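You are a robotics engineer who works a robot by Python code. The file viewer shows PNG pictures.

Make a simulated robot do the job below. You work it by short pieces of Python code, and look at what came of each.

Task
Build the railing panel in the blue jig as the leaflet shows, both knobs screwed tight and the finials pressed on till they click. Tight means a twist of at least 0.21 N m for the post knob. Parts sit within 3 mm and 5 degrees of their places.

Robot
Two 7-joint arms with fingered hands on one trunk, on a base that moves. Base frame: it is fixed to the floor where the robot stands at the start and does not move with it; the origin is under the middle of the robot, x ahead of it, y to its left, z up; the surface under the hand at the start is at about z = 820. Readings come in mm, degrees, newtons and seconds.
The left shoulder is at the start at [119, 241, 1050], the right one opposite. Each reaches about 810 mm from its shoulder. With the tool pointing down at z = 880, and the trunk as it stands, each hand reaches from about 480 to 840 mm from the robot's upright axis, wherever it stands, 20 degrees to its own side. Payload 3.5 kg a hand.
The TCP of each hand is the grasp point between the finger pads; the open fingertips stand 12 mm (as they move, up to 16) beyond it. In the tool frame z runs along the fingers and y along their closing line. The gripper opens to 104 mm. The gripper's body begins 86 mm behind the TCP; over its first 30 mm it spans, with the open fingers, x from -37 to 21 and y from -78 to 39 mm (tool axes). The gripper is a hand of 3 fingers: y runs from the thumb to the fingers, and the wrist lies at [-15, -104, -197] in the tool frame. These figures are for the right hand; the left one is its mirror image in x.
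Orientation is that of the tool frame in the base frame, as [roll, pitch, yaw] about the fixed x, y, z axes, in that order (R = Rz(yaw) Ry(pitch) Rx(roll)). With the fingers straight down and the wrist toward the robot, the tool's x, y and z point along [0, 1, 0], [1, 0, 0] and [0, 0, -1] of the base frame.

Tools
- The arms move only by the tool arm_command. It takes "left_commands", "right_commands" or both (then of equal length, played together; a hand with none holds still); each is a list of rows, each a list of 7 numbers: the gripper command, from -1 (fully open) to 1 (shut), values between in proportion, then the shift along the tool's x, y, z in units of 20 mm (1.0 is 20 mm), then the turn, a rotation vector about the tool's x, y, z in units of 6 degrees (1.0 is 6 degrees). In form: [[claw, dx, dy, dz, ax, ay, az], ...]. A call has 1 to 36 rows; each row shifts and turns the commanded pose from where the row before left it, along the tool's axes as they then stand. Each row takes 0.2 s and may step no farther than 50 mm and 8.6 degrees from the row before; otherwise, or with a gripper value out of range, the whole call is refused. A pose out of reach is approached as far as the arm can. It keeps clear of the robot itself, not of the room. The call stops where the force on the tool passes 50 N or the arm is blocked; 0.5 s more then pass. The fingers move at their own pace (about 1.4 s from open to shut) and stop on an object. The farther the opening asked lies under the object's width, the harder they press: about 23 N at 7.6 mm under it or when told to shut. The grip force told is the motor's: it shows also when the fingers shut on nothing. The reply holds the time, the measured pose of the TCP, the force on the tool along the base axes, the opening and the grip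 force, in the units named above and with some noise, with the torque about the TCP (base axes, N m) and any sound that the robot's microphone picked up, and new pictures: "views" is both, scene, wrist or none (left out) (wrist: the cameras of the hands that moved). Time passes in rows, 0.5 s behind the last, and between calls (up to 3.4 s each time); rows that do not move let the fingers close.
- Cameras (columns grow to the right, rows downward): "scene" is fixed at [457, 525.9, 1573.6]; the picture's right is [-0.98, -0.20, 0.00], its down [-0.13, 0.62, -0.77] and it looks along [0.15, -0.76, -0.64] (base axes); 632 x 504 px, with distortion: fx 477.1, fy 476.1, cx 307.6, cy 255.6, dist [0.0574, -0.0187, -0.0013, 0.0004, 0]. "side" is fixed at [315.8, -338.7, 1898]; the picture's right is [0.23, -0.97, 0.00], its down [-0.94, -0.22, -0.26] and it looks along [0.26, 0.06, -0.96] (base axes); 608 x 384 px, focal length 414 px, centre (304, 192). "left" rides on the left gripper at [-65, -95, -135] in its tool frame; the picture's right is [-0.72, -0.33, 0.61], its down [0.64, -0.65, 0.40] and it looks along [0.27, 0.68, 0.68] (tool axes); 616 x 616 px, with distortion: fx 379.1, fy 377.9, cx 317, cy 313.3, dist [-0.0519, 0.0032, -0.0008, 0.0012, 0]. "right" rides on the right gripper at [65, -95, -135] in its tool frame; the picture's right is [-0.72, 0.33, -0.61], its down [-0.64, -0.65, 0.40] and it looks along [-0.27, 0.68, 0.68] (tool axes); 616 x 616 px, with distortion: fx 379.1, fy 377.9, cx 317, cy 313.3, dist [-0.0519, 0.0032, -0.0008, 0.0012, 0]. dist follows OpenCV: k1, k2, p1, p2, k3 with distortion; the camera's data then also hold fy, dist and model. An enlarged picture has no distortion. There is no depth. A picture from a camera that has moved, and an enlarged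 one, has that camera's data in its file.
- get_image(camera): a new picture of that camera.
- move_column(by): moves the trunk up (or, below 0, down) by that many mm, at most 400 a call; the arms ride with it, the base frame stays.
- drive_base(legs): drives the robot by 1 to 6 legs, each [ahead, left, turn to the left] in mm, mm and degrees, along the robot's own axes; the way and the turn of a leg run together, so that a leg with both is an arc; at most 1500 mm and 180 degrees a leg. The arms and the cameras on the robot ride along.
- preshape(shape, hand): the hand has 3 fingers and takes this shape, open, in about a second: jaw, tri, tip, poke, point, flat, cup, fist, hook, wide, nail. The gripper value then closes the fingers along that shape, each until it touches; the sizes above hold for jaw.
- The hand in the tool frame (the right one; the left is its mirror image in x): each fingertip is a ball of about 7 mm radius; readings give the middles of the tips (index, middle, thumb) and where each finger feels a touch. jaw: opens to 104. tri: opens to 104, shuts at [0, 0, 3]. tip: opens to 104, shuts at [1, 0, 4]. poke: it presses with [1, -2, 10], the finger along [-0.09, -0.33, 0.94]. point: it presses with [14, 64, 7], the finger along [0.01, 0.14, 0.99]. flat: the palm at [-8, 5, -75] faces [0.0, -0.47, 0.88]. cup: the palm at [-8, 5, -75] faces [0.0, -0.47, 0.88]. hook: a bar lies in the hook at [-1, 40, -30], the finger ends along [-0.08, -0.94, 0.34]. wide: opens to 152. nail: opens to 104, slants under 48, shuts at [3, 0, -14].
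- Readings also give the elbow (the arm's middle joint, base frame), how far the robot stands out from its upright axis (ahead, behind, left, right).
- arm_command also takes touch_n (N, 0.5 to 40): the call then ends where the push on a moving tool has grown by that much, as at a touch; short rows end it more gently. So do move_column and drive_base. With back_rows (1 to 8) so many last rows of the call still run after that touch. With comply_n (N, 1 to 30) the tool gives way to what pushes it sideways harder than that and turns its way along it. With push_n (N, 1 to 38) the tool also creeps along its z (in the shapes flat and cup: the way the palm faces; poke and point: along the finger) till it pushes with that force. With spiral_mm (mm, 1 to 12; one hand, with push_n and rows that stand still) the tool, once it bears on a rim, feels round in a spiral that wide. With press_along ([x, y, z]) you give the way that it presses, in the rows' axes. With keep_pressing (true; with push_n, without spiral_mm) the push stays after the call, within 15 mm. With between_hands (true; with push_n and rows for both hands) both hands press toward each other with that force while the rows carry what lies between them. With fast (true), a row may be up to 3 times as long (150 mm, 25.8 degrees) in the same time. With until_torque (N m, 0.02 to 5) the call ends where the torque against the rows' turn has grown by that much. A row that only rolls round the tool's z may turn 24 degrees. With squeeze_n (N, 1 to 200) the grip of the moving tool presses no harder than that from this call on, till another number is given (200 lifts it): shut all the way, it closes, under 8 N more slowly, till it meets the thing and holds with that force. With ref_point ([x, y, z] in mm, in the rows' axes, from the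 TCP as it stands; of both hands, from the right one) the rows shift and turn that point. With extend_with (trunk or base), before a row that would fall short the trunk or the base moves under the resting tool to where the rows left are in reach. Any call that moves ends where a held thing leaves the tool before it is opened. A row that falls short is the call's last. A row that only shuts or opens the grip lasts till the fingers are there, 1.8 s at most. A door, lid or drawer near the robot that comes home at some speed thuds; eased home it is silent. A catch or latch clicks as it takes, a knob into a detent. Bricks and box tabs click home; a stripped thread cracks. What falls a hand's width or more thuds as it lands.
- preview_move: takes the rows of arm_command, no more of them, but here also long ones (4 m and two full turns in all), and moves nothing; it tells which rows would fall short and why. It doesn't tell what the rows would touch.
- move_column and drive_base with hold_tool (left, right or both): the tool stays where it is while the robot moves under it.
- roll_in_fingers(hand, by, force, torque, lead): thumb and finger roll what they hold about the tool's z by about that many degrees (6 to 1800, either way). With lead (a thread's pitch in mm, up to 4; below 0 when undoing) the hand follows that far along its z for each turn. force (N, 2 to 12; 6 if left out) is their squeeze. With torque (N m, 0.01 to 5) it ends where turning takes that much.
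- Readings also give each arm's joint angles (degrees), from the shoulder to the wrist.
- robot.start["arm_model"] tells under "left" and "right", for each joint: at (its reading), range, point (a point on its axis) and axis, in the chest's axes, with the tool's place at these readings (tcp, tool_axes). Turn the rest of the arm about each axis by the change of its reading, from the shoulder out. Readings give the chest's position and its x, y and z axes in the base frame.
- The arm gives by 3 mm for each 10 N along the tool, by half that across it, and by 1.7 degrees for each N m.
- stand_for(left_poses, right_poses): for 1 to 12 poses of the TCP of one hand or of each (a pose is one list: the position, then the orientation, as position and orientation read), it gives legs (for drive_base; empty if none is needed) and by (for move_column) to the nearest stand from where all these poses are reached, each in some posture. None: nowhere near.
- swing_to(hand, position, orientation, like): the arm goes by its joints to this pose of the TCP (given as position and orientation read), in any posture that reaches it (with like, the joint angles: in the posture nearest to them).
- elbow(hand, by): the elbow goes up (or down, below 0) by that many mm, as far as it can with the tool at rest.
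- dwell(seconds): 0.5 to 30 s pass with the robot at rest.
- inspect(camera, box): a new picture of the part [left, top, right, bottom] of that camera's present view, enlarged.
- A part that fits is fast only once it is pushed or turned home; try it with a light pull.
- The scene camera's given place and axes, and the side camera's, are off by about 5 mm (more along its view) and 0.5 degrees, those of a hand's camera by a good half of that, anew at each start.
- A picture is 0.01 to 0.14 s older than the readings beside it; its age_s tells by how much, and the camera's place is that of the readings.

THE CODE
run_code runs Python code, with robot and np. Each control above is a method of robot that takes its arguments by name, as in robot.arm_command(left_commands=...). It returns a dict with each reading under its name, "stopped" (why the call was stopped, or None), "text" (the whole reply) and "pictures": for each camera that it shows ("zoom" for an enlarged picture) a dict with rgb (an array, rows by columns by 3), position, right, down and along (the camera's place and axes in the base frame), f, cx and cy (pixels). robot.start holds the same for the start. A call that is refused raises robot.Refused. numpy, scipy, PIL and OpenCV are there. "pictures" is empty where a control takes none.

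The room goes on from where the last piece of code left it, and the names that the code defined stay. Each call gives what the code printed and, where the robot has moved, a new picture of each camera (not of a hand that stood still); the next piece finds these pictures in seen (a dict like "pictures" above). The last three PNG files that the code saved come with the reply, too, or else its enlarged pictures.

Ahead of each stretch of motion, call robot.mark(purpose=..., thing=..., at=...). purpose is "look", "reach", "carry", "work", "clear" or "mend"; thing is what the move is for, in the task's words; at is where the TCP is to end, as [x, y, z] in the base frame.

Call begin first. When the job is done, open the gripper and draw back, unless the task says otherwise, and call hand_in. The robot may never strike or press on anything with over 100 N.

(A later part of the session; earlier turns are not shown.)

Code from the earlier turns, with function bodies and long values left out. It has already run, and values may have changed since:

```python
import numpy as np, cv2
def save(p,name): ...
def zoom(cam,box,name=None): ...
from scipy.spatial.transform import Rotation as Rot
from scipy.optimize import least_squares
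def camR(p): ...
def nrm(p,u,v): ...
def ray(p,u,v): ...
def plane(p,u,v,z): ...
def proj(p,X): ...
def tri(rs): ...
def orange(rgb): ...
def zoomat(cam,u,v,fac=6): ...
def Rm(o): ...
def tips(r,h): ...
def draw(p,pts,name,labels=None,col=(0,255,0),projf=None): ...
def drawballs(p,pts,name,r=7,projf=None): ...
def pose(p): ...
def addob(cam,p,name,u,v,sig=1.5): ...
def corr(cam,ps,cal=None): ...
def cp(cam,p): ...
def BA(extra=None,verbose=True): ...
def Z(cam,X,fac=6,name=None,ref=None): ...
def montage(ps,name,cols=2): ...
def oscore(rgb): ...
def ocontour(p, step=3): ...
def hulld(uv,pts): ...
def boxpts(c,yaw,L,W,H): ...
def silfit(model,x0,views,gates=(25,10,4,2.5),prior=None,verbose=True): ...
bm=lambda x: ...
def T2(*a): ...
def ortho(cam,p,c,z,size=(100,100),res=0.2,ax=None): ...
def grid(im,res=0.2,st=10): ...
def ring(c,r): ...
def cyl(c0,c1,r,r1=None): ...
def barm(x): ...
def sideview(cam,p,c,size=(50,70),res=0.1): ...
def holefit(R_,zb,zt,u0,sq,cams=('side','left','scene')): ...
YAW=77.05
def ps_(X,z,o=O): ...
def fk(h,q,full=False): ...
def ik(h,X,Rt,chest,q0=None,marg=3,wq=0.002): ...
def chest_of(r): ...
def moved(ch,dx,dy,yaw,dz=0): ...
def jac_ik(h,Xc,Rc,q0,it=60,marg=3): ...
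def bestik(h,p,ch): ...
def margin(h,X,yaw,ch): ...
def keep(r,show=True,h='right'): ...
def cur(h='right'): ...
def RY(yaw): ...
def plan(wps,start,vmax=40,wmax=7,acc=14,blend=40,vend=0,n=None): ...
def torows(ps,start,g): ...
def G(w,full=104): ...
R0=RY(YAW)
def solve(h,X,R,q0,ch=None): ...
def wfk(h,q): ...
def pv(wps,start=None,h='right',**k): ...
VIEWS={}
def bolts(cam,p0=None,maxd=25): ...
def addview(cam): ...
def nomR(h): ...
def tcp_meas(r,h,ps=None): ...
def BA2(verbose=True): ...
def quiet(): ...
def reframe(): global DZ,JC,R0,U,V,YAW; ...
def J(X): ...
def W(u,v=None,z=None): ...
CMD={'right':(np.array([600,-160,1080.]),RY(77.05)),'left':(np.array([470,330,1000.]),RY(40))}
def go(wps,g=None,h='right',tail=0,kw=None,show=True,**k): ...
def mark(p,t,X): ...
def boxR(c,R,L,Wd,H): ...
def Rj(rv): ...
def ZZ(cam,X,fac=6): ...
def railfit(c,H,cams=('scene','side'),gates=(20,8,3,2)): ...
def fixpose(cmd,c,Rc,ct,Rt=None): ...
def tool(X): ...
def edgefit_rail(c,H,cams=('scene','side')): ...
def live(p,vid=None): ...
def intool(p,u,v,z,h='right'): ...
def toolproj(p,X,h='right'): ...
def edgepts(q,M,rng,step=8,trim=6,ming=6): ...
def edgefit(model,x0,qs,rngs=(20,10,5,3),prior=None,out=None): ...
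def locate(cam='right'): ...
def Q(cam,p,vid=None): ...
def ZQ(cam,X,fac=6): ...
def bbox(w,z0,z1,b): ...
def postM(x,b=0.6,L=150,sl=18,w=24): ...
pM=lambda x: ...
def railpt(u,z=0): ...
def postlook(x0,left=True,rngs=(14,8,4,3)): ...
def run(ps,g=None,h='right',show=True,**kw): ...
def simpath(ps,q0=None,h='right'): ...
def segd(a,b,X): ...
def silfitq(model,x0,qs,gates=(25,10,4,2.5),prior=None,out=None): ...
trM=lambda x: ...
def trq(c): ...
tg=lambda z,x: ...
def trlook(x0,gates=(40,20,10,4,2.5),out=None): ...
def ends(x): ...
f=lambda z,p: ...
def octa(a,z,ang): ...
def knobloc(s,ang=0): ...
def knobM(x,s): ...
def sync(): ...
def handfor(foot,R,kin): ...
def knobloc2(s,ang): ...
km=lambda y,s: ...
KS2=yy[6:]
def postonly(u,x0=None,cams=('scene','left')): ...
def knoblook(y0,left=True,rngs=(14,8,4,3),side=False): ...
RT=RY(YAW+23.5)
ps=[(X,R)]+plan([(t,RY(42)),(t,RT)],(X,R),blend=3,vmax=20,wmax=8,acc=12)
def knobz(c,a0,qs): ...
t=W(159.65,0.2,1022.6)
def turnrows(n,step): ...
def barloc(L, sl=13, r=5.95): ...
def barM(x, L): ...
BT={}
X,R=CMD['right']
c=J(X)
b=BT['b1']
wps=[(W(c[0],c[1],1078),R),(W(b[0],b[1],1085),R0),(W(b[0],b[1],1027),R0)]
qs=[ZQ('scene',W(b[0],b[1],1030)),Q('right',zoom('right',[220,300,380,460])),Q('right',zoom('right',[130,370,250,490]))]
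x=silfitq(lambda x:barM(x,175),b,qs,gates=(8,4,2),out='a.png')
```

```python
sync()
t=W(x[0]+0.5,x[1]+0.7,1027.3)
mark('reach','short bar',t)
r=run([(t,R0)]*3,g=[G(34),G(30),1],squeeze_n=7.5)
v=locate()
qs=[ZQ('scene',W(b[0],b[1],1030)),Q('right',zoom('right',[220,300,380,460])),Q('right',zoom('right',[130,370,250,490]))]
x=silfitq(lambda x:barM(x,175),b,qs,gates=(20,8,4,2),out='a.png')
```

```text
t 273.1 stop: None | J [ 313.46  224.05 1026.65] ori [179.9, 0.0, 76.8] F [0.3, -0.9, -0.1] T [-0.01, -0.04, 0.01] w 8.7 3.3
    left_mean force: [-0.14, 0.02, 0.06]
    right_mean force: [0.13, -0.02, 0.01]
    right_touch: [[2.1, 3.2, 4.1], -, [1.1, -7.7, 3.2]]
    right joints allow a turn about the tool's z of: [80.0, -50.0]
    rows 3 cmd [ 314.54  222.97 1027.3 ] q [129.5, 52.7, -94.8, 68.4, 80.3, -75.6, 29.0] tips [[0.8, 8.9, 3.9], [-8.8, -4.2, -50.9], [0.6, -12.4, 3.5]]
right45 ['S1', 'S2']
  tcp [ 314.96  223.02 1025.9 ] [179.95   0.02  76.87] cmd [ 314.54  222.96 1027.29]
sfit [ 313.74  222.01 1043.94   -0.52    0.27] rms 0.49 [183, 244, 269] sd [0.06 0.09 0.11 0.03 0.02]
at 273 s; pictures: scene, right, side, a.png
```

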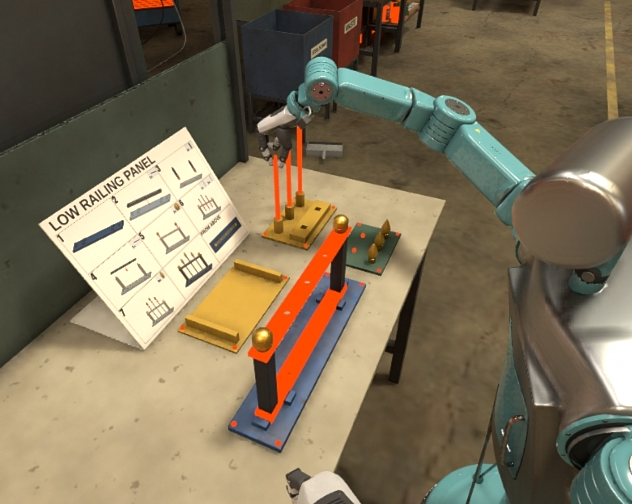

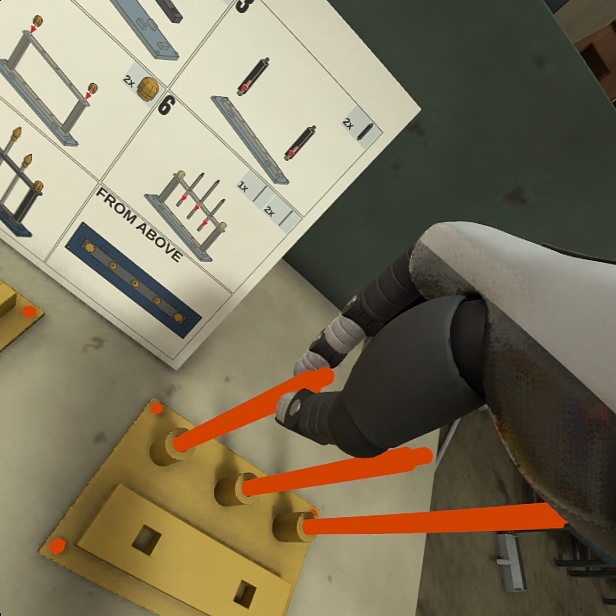

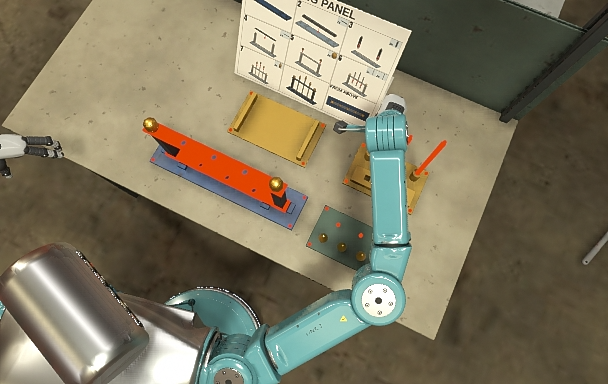

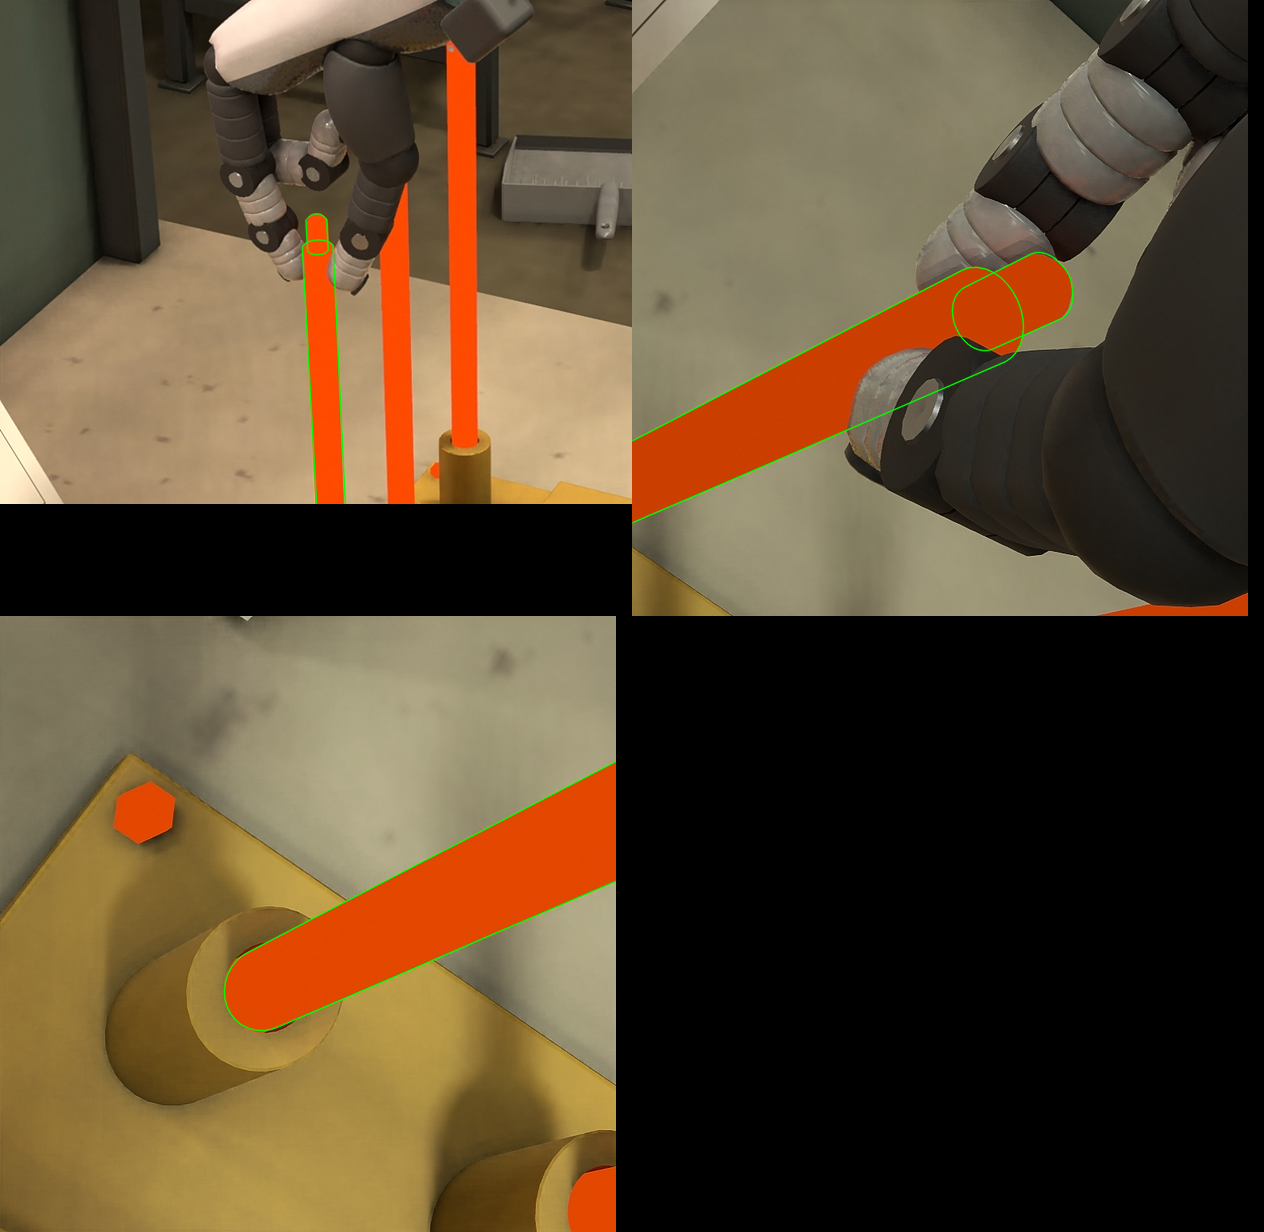

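```python
sync(); X,R=CMD['right']
mark('carry','short bar',W(-80,0,1030))
ps=[(X,R)]*2+plan([(X+[0,0,58],R)],(X,R),vmax=12,acc=4,vend=8)
r=run(ps,g=1,squeeze_n=8)
v=locate()
def barlook(x0,L,cams=('scene',),gates=(30,14,6,3,2),out='a.png',zs=None):
    t=np.array(x0[:3]); qs=[Q('right',zoom('right',[220,300,380,460])),Q('right',zoom('right',[120,380,240,500]))]
    for cam in cams:
        for dz in (zs or (25,L-35)): qs.append(ZQ(cam,W(t-[0,0,dz]),6 if cam!='left' else 4))
    x=silfitq(lambda x:barM(x,L),x0,qs,gates=gates,out=out)
    print('   top',x[:3],'foot',barfoot(x,L)); return x
def barfoot(x,L): return J(W(x[:3])-Rj([x[3],x[4],0])[:,2]*L)
qs=[ZQ('scene',W(314,222,1080)),ZQ('scene',W(314,222,915)),Q('right',zoom('right',[220,300,380,460])),Q('right',zoom('right',[120,380,240,500]))]
x=silfitq(lambda x:barM(x,x[5]),[314,222,1101.5,0,0,218],qs,gates=(30,14,6,3,2),out='a.png')
```

```text
t 275.5 stop: None | J [ 313.41  223.31 1084.34] ori [179.9, 0.0, 76.8] F [-1.6, -0.1, -1.2] T [0.01, 0.0, 0.02] w 7.6 8.1
    right_touch: [[1.6, 4.0, 4.9], -, [2.4, -8.4, 3.2]]
    right joints allow a turn about the tool's z of: [70.0, -40.0]
    rows 9 cmd [ 314.96  223.02 1083.9 ] q [134.9, 47.1, -94.3, 58.4, 82.9, -80.8, 23.4] tips [[0.8, 8.7, 4.4], [-8.0, -3.0, -58.7], [0.8, -15.1, 3.1]]
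right46 ['S1', 'S2']
  tcp [ 315.29  222.96 1084.18] [179.9   -0.01  76.89] cmd [ 314.96  223.04 1083.9 ]
sfit [ 313.6   221.22 1101.76   -0.3     0.29  212.61] rms 0.29 [195, 203, 243, 291] sd [0.05 0.07 0.1  0.04 0.03 0.37]
at 275 s; pictures: scene, right, side, a.png
```

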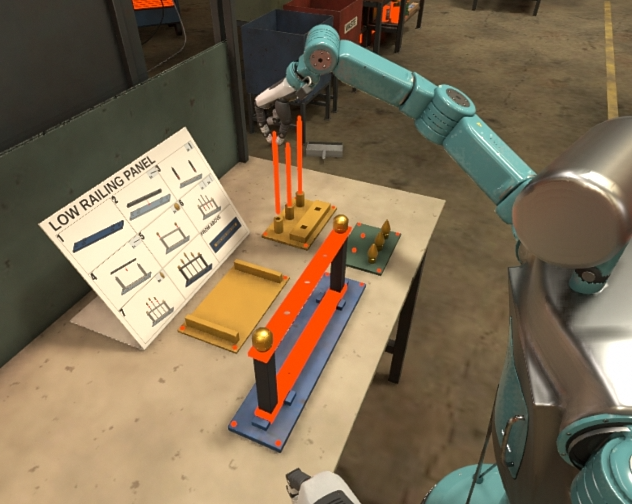

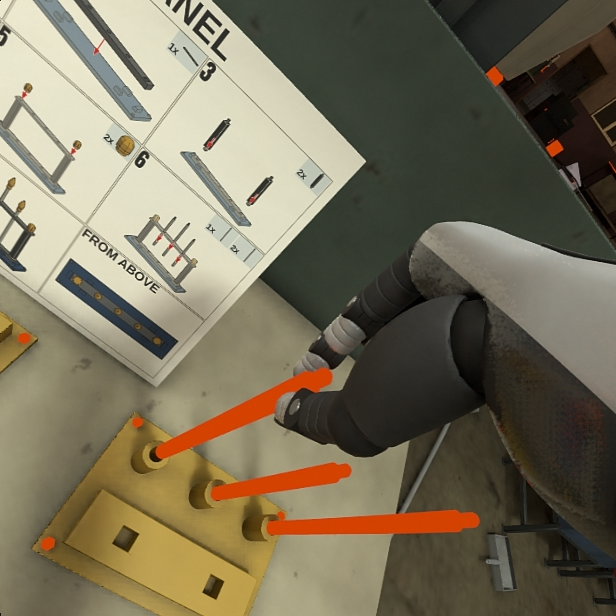

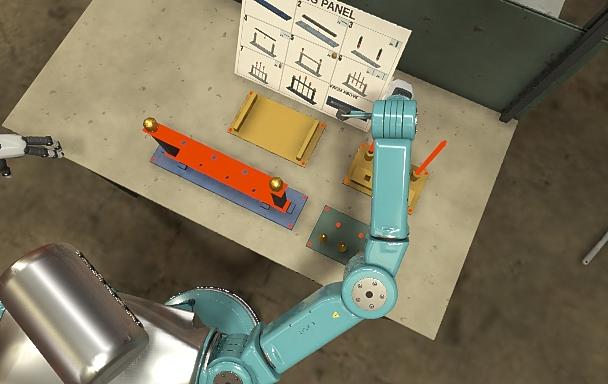

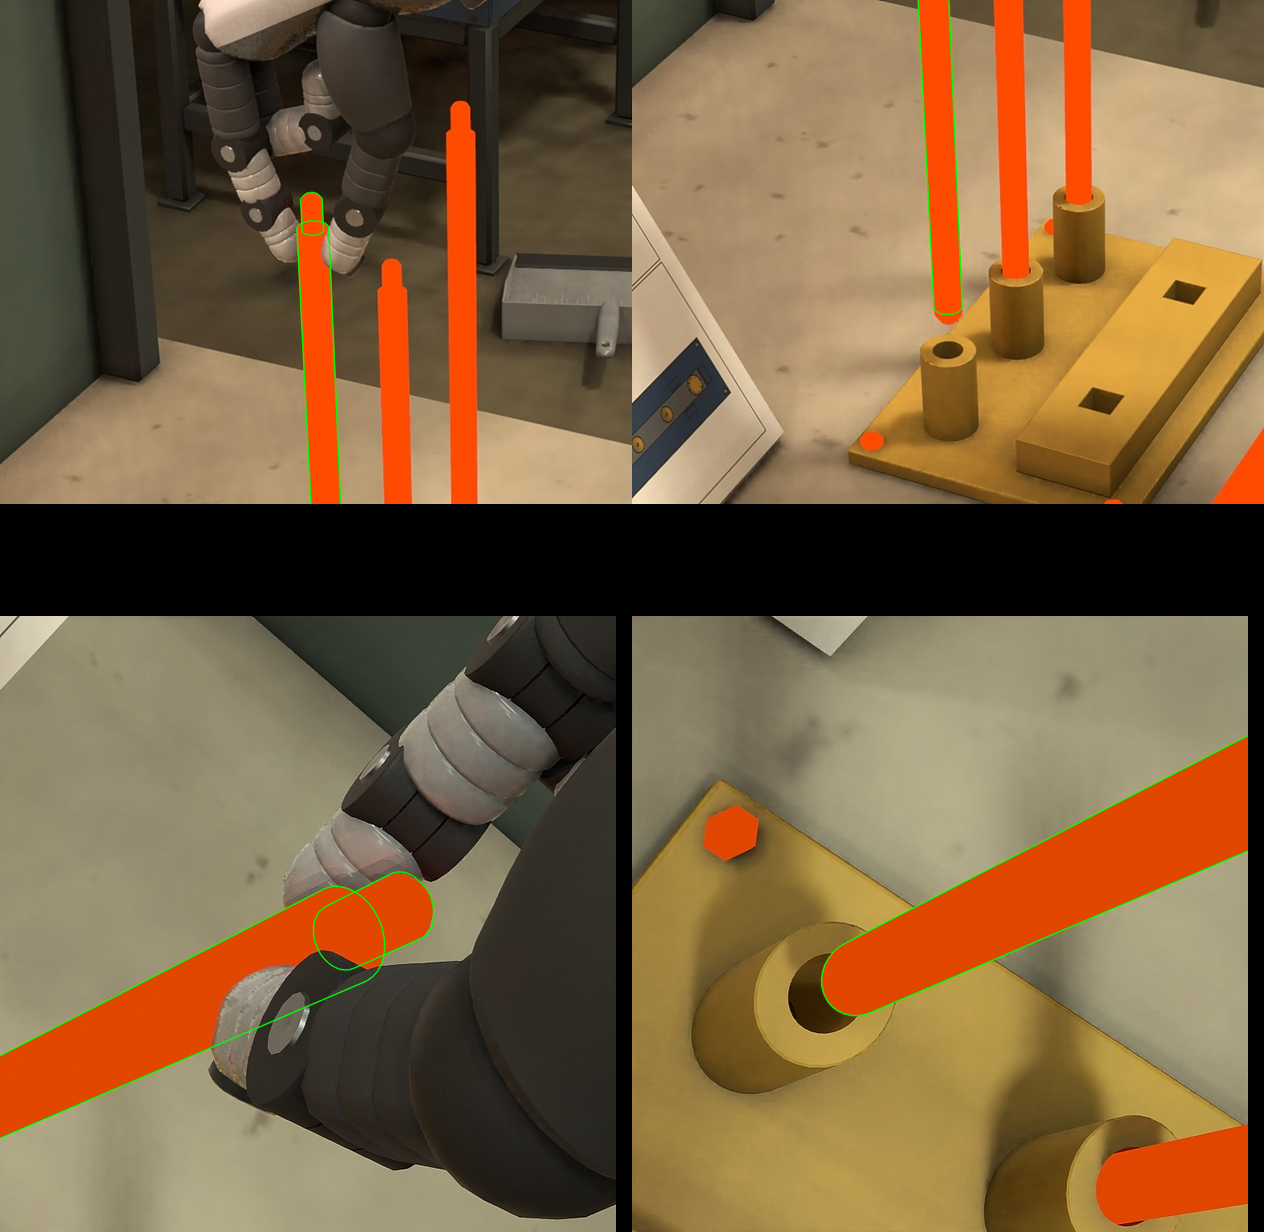

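```python
def barloc(L,sl=13,r=5.95):
    return [np.vstack([ring([0,0,0],3.2),cyl([0,0,6.3],[0,0,L-sl],r)]), np.vstack([cyl([0,0,L-sl-1],[0,0,L-1.5],4),ring([0,0,L],2.6)])]
LS,LL=218.,258.
x=silfitq(lambda x:barM(x,x[5]),[*x[:5],218],qs,gates=(6,3,2))
# frame as it now stands
qs=[ZQ('scene',W(-150,0,1000)),ZQ('scene',W(0,0,1000)),ZQ('scene',W(130,0,1000)),ZQ('side',W(-110,0,1000)),ZQ('side',W(110,0,1000))]
TOP=silfitq(lambda x:trM([*x[:3],0,0,x[3]]),[0,0,1000.7,0],qs,gates=(8,4,2,1.5))
def holes(zmid,u0,H,r0,cams=('scene','side')):
    vs=[ZQ(cam,W(u0,0,zmid)) for cam in cams]; data=[(q,ocontour(q,1)) for q in vs]
    d=lambda x,q,pts: np.maximum(hulld(proj(q,ring(W(x[0],x[1],zmid-H/2),r0)),pts),hulld(proj(q,ring(W(x[0],x[1],zmid+H/2),r0)),pts))
    x=np.array([u0,0.])
    for g in (8,4,2):
        sel=[(q,pts[np.abs(d(x,q,pts))<g]) for q,pts in data]; sel=[s for s in sel if len(s[1])]
        s=least_squares(lambda x:np.concatenate([d(x,q,p) for q,p in sel]),x,loss='soft_l1'); x=s.x
    print('hole',zmid,x,np.sqrt(np.mean(s.fun**2)).round(2),[len(p) for q,p in sel]); return x
HT={u:holes(1000.7,u,8,6.45) for u in(-80,0,80)}; HB={u:holes(838.5,u,16,6.32) for u in(-80,0,80)}
sync(); X,R=CMD['right']
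xb=x[:5]
def holdrel(x):  # bar frame in the tool
    X,R=CMD['right']; return R.T@(W(x[:3])-X),R.T@Rj([x[3],x[4],0])[:,2]
def handpose(rel,foot,L,yaw,axis=np.array([0,0,1.])):
    """hand pose that stands the bar along axis with its foot at foot (jig)"""
    R=RY(yaw); a=R@rel[1]; k=np.cross(a,axis); R=Rot.from_rotvec(k/max(np.linalg.norm(k),1e-9)*np.arcsin(np.linalg.norm(k))).as_matrix()@R
    return W(foot)+axis*L-R@rel[0],R
rel=holdrel(xb)
hu,hv=HT[-80]
wps=[handpose(rel,[-10,95,1018],LS,104),handpose(rel,[hu,hv,1026],LS,112),handpose(rel,[hu,hv,1010],LS,112)]
ps=plan(wps,CMD['right'],blend=[50,10],vmax=34,acc=6)
for (q,e),p in list(zip(simpath(ps),ps))[::3]: print(J(p[0]).round(),q.round(),round(e))
pvw=robot.preview_move(right_commands=torows(ps+plan([handpose(rel,[hu,hv,830],LS,112)],ps[-1]),CMD['right'],0))['text'].split('\n')[0]; print(pvw,len(ps))
if 'every row' in pvw:
    mark('carry','short bar',ps[-1][0]); r=run(ps+[ps[-1]]); locate(); locate('left')
    x=barlook([hu,hv,1010+LS,0,0],LS,cams=('scene','side'))
```

```text
sfit [ 313.57  221.18 1101.81   -0.27    0.26  218.15] rms 0.31 [195, 213, 243, 291] sd [0.05 0.07 0.1  0.04 0.03 0.34]
sfit [  -1.17   -0.78 1000.48   -0.13] rms 0.2 [230, 328, 219, 210, 184] sd [0.05 0.03 0.08 0.01]
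hole 1000.7 [-81.29  -0.68] 0.42 [80, 80]
hole 1000.7 [-1.25 -0.85] 0.38 [70, 84]
hole 1000.7 [78.75 -1.08] 0.44 [57, 87]
hole 838.5 [-80.69  -0.07] 0.62 [18, 55]
hole 838.5 [-0.64 -0.15] 0.12 [59]
hole 838.5 [79.4  -0.33] 0.09 [66]
[ 312.  222. 1086.] [135.  47. -94.  59.  83. -81.  23.] 0
[ 274.  207. 1101.] [137.  45. -93.  63.  84. -83.  26.] 0
[ 196.  177. 1133.] [139.  39. -91.  66.  87. -86.  30.] 0
[ 111.  144. 1169.] [142.  29. -89.  64.  91. -89.  31.] 0
[  26.  111. 1204.] [144.  16. -86.  53.  94. -91.  28.] 0
[ -44.   51. 1222.] [147.   8. -83.  53.  97. -92.  31.] 0
[ -80.    3. 1223.] [149.   6. -81.  58.  99. -92.  36.] 0
every row is in reach 21
t 280.0 stop: None | J [ -80.86    1.82 1211.84] ori [179.6, 0.2, 111.8] F [-0.5, 1.0, -2.1] T [0.0, 0.01, 0.0] w 6.7 8.2
    right_touch: [[1.4, 5.1, 4.0], -, [2.1, -7.4, 3.1]]
    right joints allow a turn about the tool's z of: [60.0, -60.0]
    rows 22 cmd [ -80.9     1.88 1210.39] q [148.3, 7.3, -81.8, 61.7, 99.2, -90.5, 38.1] tips [[0.7, 9.3, 3.2], [-8.0, -3.0, -58.7], [1.1, -13.4, 3.3]]
right47 ['J2', 'R4']
  tcp [ -79.88    1.82 1211.77] [179.51   0.19 111.87] cmd [ -80.92    1.89 1210.39]
left48 ['J1', 'J2', 'R4', 'S1', 'S2']
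  tcp [-364.93 -191.43  997.11] [-179.99    0.04   39.96] cmd [-365.5  -192.77  998.74]
sfit [ -81.35    0.95 1228.29   -0.07   -1.58] rms 0.44 [243, 203, 221, 175, 8] sd [0.01 0.03 0.06 0.02 0.01]
   top [ -81.35    0.95 1228.29] foot [ -75.35    0.68 1010.37]
at 280 s; pictures: scene, right, side, a.png
```

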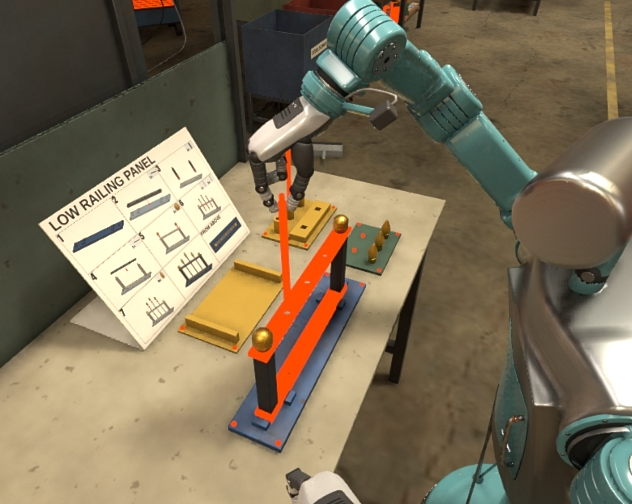

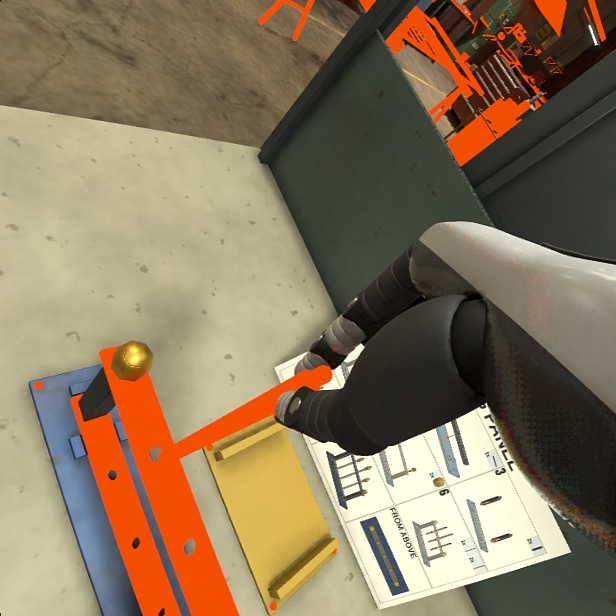

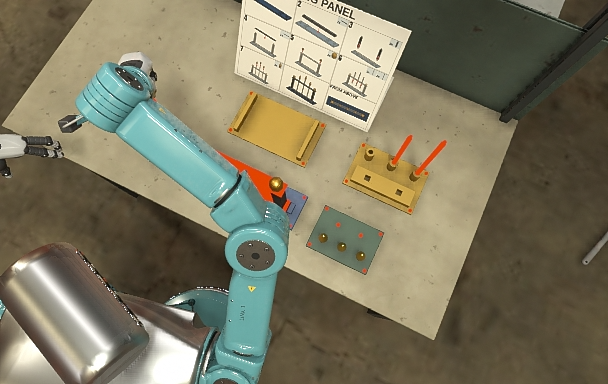

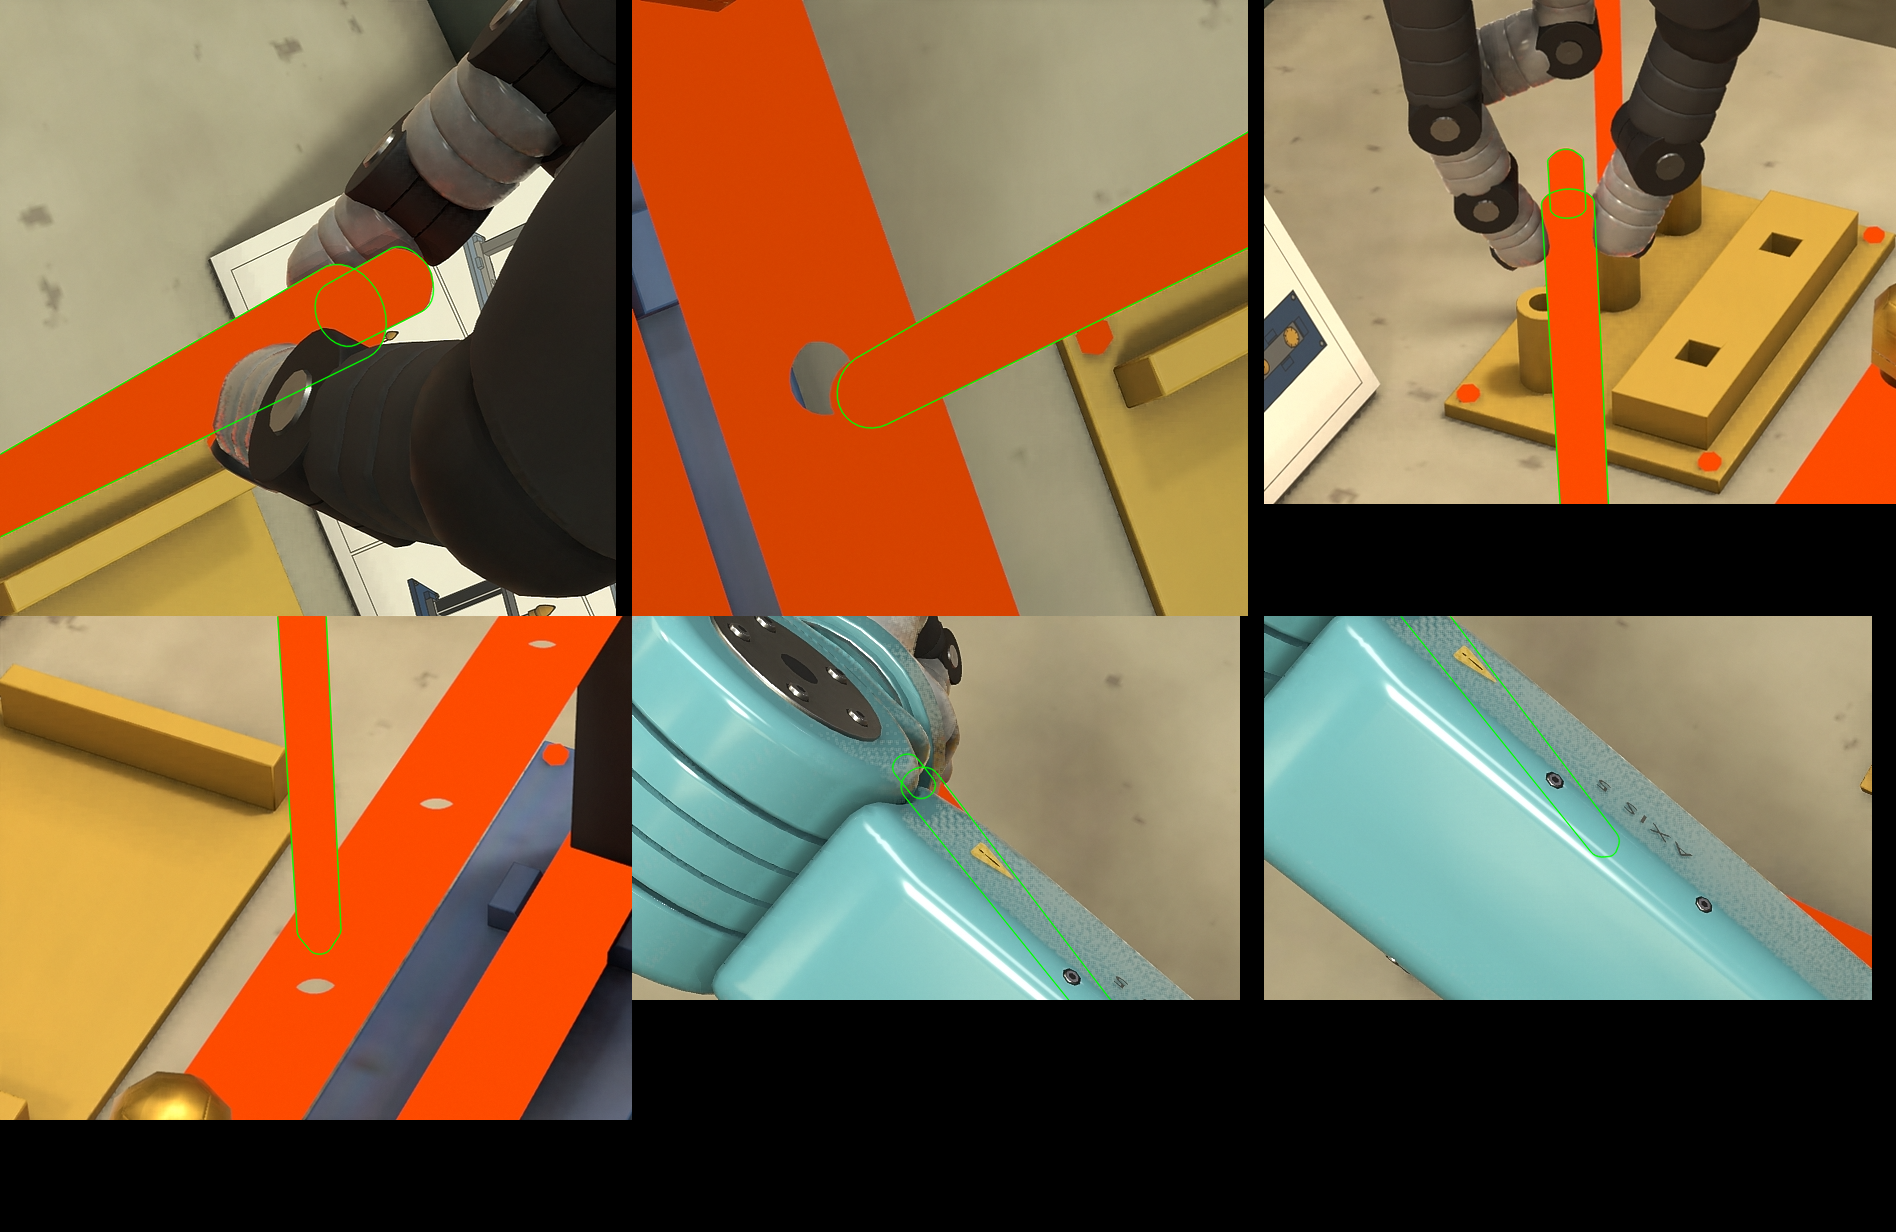

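```python
def line(u,z):
    t=(z-838.5)/(1000.7-838.5); p=HB[u]+(HT[u]-HB[u])*t; return np.array([p[0],p[1],z])
def axis_of(u):
    a=W(line(u,1000))-W(line(u,840)); return a/np.linalg.norm(a)
def barfix(x,L,foot,axis):
    a=Rj([x[3],x[4],0])[:,2]; k=np.cross(a,axis); D=Rot.from_rotvec(k).as_matrix()
    X,R=CMD['right']; f=W(barfoot(x,L)); return W(foot)+D@(X-f),D@R
a=barfix(x,LS,line(-80,1008.5),axis_of(-80)); b=barfix(x,LS,line(-80,985),axis_of(-80))
mark('carry','short bar',b[0])
ps=plan([a],CMD['right'],n=3,wmax=1,vmax=4,acc=3)+[a]+plan([b],a,vmax=5,acc=3)
r=run(ps,touch_n=2.5); locate()
x=barlook([*line(-80,985+LS),0,0],LS,cams=('scene',),gates=(40,20,10,4,2))
```

```text
t 282.0 stop: stopped in row 8 (right hand): the force on the tool changed by as much as was asked; the commanded pose now lies on the row's line, as far along as the tool got | J [ -82.61    1.33 1204.74] ori [178.9, -0.7, 111.7] F [0.2, -0.3, -1.6] T [-0.02, 0.01, -0.04] w 6.7 7.9
    right_touch: [[1.3, 4.7, 3.7], -, [2.2, -6.4, 3.4]]
    right joints allow a turn about the tool's z of: [60.0, -70.0]
    stopped in row 8 (right hand): the force on the tool changed by as much as was asked; the commanded pose now lies on the row's line, as far along as the tool got
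    rows 10 cmd [ -82.61    1.33 1204.74] q [147.4, 8.6, -81.4, 64.9, 98.6, -89.3, 40.4] tips [[0.7, 9.3, 3.2], [-8.0, -3.0, -58.7], [1.1, -13.4, 3.3]]
right49 ['J2', 'R2']
  tcp [ -81.93    0.36 1204.9 ] [178.94  -0.7  111.87] cmd [ -82.62    1.33 1204.74]
sfit [ -82.92   -0.57 1221.67   -0.63    0.06] rms 0.38 [244, 209, 259, 131] sd [0.01 0.03 0.06 0.02 0.01]
   top [ -82.92   -0.57 1221.67] foot [ -83.13   -2.97 1003.68]
at 282 s; pictures: scene, right, side, a.png
```

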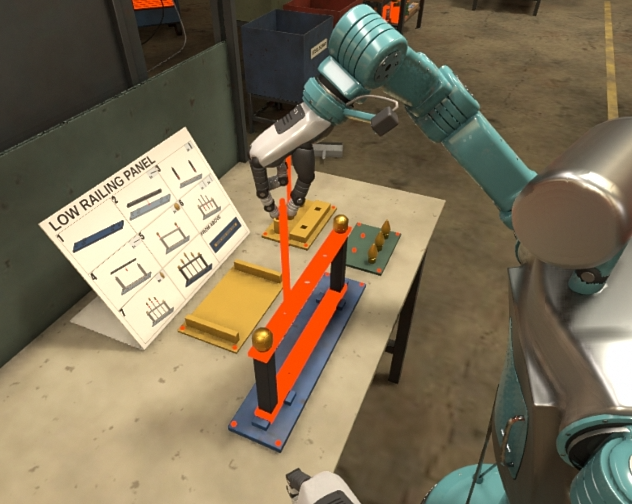

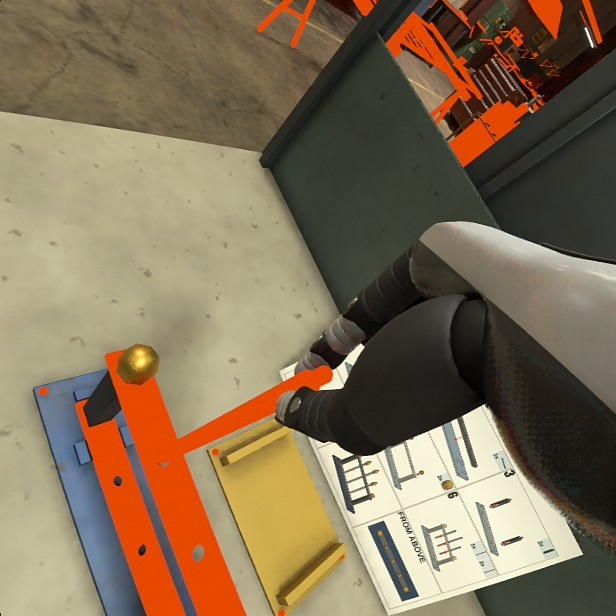

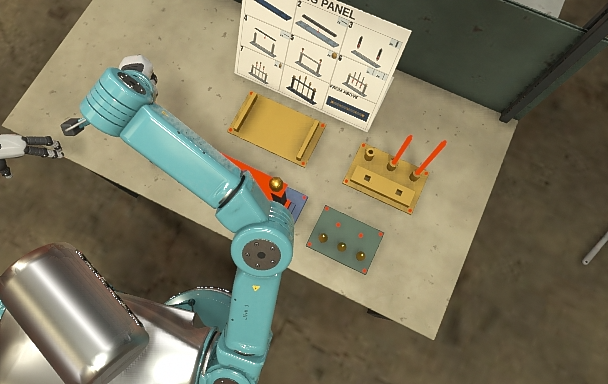

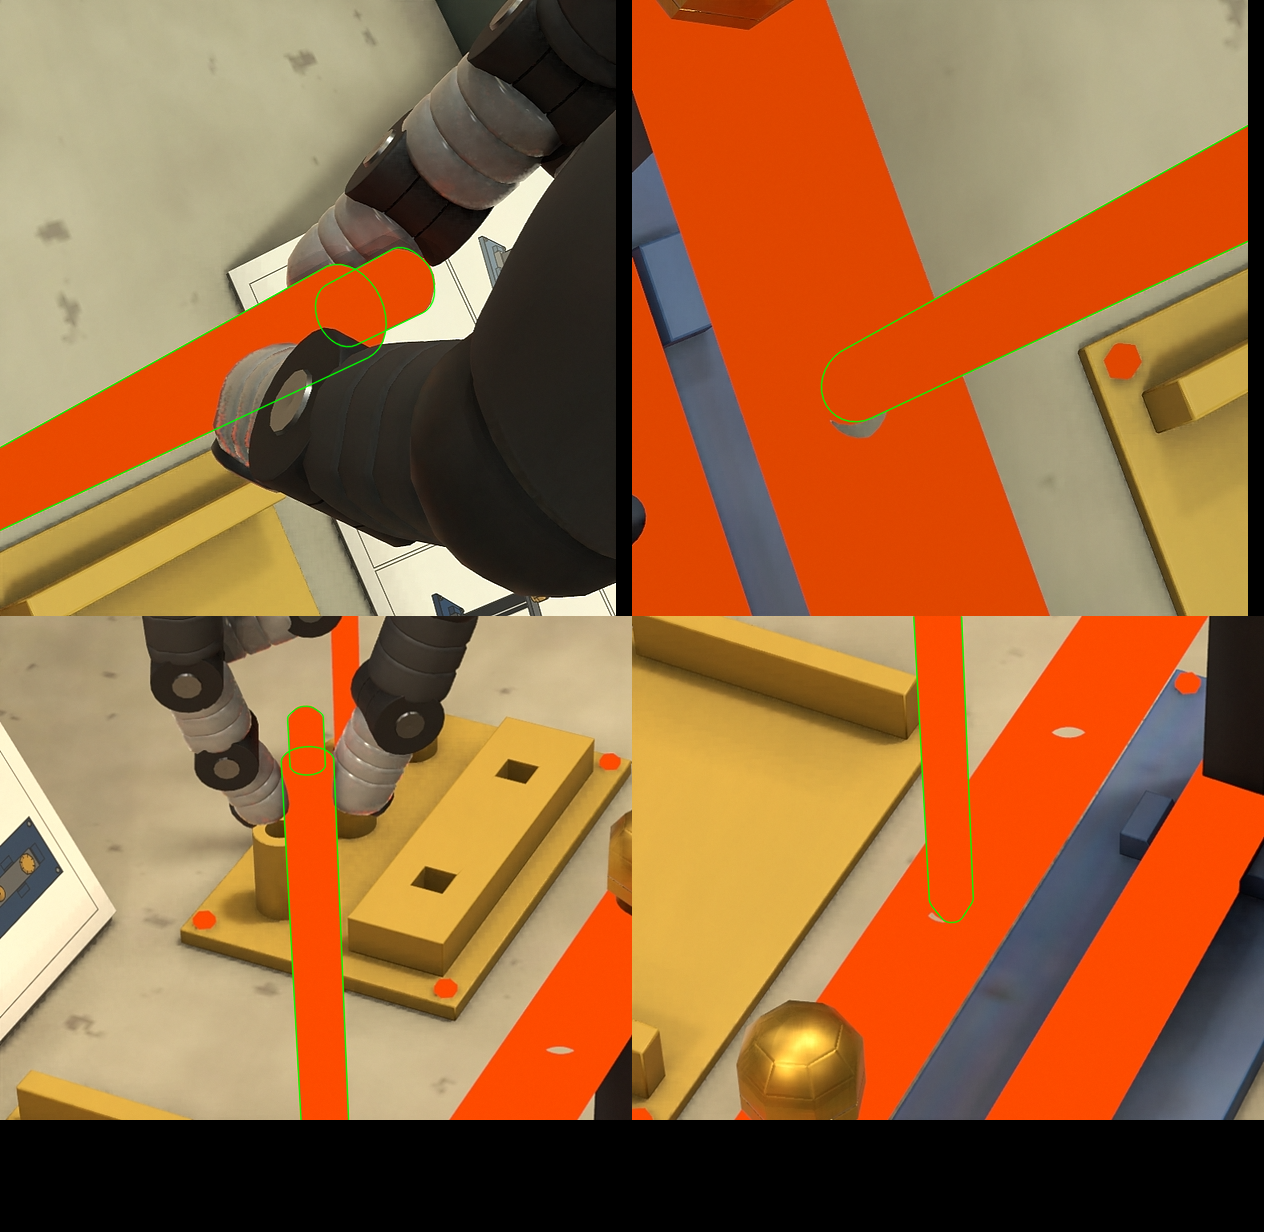

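```python
sync(); X,R=CMD['right']
d=W(line(-80,1004))-W(barfoot(x,LS)); d[2]=0
mark('mend','short bar',X+d-[0,0,20])
ps=[(X+d*.4+[0,0,2],R),(X+d+[0,0,2],R),(X+d+[0,0,1],R)]+plan([(X+d-[0,0,20],R)],(X+d+[0,0,1],R),vmax=4.5,acc=2)
r=run(ps,touch_n=3); v=locate()
x=barlook([*line(-80,J(VIEWS[v]['tcp'][0])[2]+16.8),0,0],LS,cams=('scene',),gates=(40,20,10,4,2))
```

```text
t 284.3 stop: None | J [ -80.89    3.16 1184.94] ori [178.9, -0.7, 111.7] F [0.0, -0.5, -1.9] T [-0.02, -0.02, -0.03] w 6.7 7.9
    right_touch: [[1.8, 4.6, 4.2], -, [0.4, -6.2, 3.1]]
    right joints allow a turn about the tool's z of: [70.0, -70.0]
    rows 10 cmd [ -80.11    2.64 1184.9 ] q [145.4, 11.0, -81.7, 70.8, 97.2, -87.6, 43.4] tips [[0.7, 9.3, 3.2], [-8.0, -3.0, -58.7], [-0.1, -12.7, 3.4]]
right50 ['J2', 'R2']
  tcp [ -80.16    2.04 1184.6 ] [178.93  -0.68 111.84] cmd [ -80.1     2.62 1184.93]
sfit [ -81.01    0.87 1201.65   -0.42   -0.12] rms 0.38 [246, 178, 221, 131] sd [0.02 0.03 0.06 0.02 0.01]
   top [ -81.01    0.87 1201.65] foot [-80.54  -0.73 983.66]
at 284 s; pictures: scene, right, side, a.png
```

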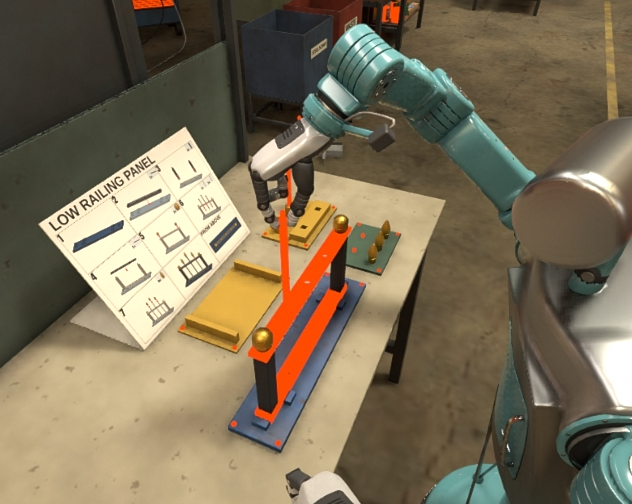

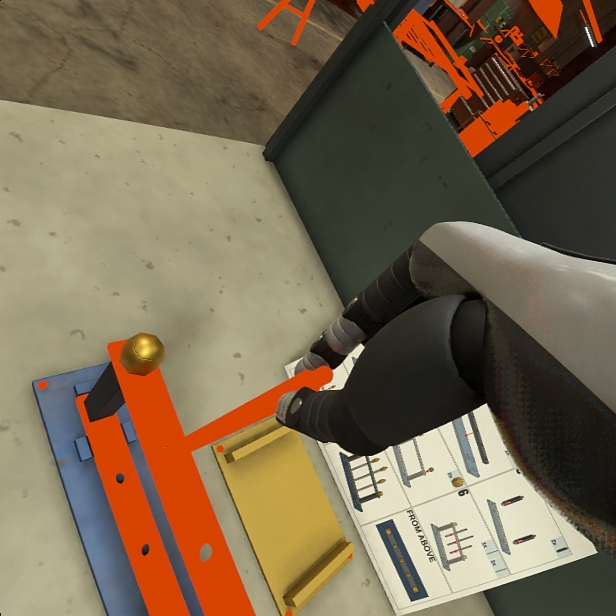

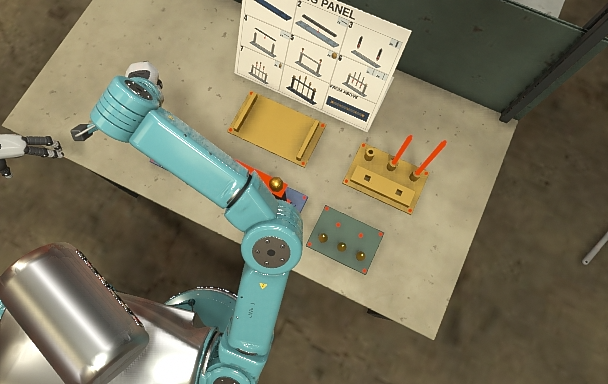

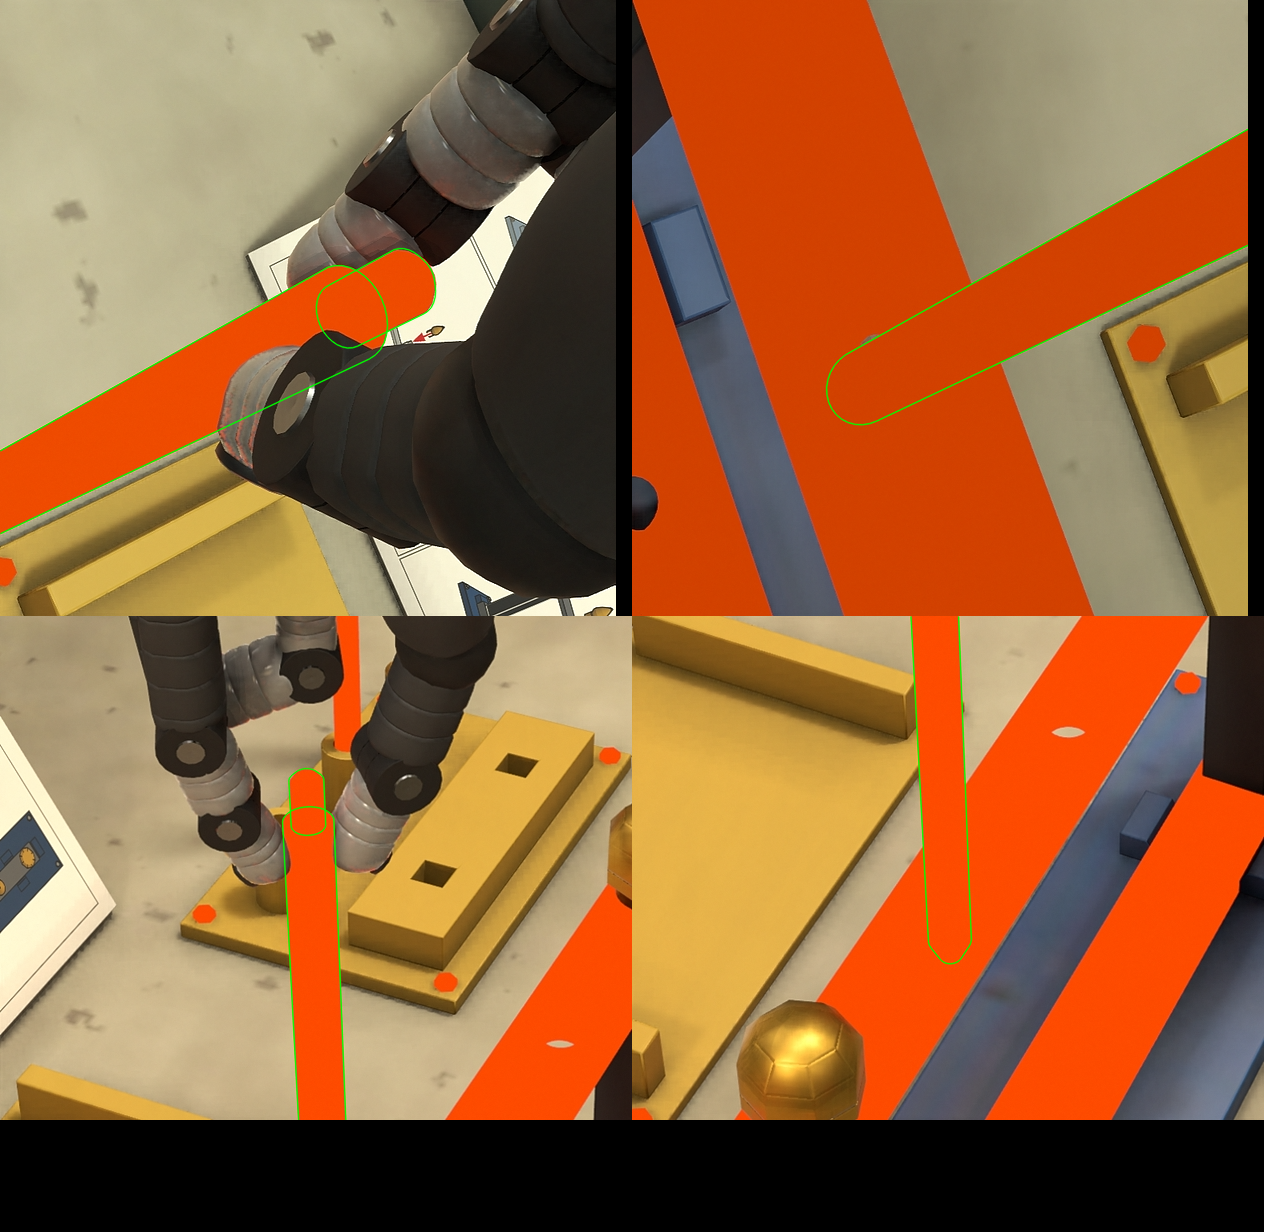

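```python
sync()
a=barfix(x,LS,line(-80,950),axis_of(-80)); b=barfix(x,LS,line(-80,852.5),axis_of(-80))
mark('carry','short bar',b[0])
r=go([a,b],blend=5,vmax=16,acc=5,tail=1); v=locate(); locate('left')
def barlook2(u,L,ztop,left=True,gates=(30,14,6,3,2)):
    qs=[Q('right',zoom('right',[220,300,380,460])),Q('right',zoom('right',[120,380,240,500])),ZQ('scene',W(u,0,ztop-30)),ZQ('scene',W(u,0,900))]
    if left: qs+=[ZQ('left',W(u,0,890),4),ZQ('left',W(u,0,960),4)]
    x=silfitq(lambda x:barM(x,L),[*line(u,ztop),0,0],qs,gates=gates,out='a.png'); print('   top',x[:3],'foot',barfoot(x,L),'hole',HB[u]); return x
x=barlook2(-80,LS,852.5+LS)
```

```text
t 287.2 stop: None | J [ -82.14   -0.33 1054.07] ori [178.4, -0.5, 111.9] F [-0.3, -0.7, -1.6] T [-0.02, 0.01, -0.01] w 6.7 7.7
    right_touch: [[2.0, 4.9, 4.1], -, [1.4, -7.0, 3.3]]
    right joints allow a turn about the tool's z of: [100.0, -110.0]
    rows 13 cmd [ -80.68    0.41 1053.46] q [135.7, 18.7, -89.2, 96.0, 86.8, -75.9, 59.7] tips [[0.7, 9.3, 3.2], [-8.0, -3.0, -58.7], [-0.1, -12.7, 3.4]]
right51 ['J2']
  tcp [ -81.69   -0.1  1053.45] [178.41  -0.53 111.93] cmd [ -80.7     0.42 1053.48]
left52 ['J1', 'J2', 'R4', 'S1', 'S2']
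  tcp [-365.03 -191.6   997.  ] [-179.97    0.03   39.95] cmd [-365.52 -192.79  998.79]
sfit [ -83.01   -1.66 1070.5     0.74   -1.52] rms 0.52 [125, 153, 80, 98, 227, 324] sd [0.02 0.05 0.08 0.02 0.01]
   top [ -83.01   -1.66 1070.5 ] foot [-77.21   1.14 852.6 ] hole [-80.69  -0.07]
at 287 s; pictures: scene, right, side, a.png
```

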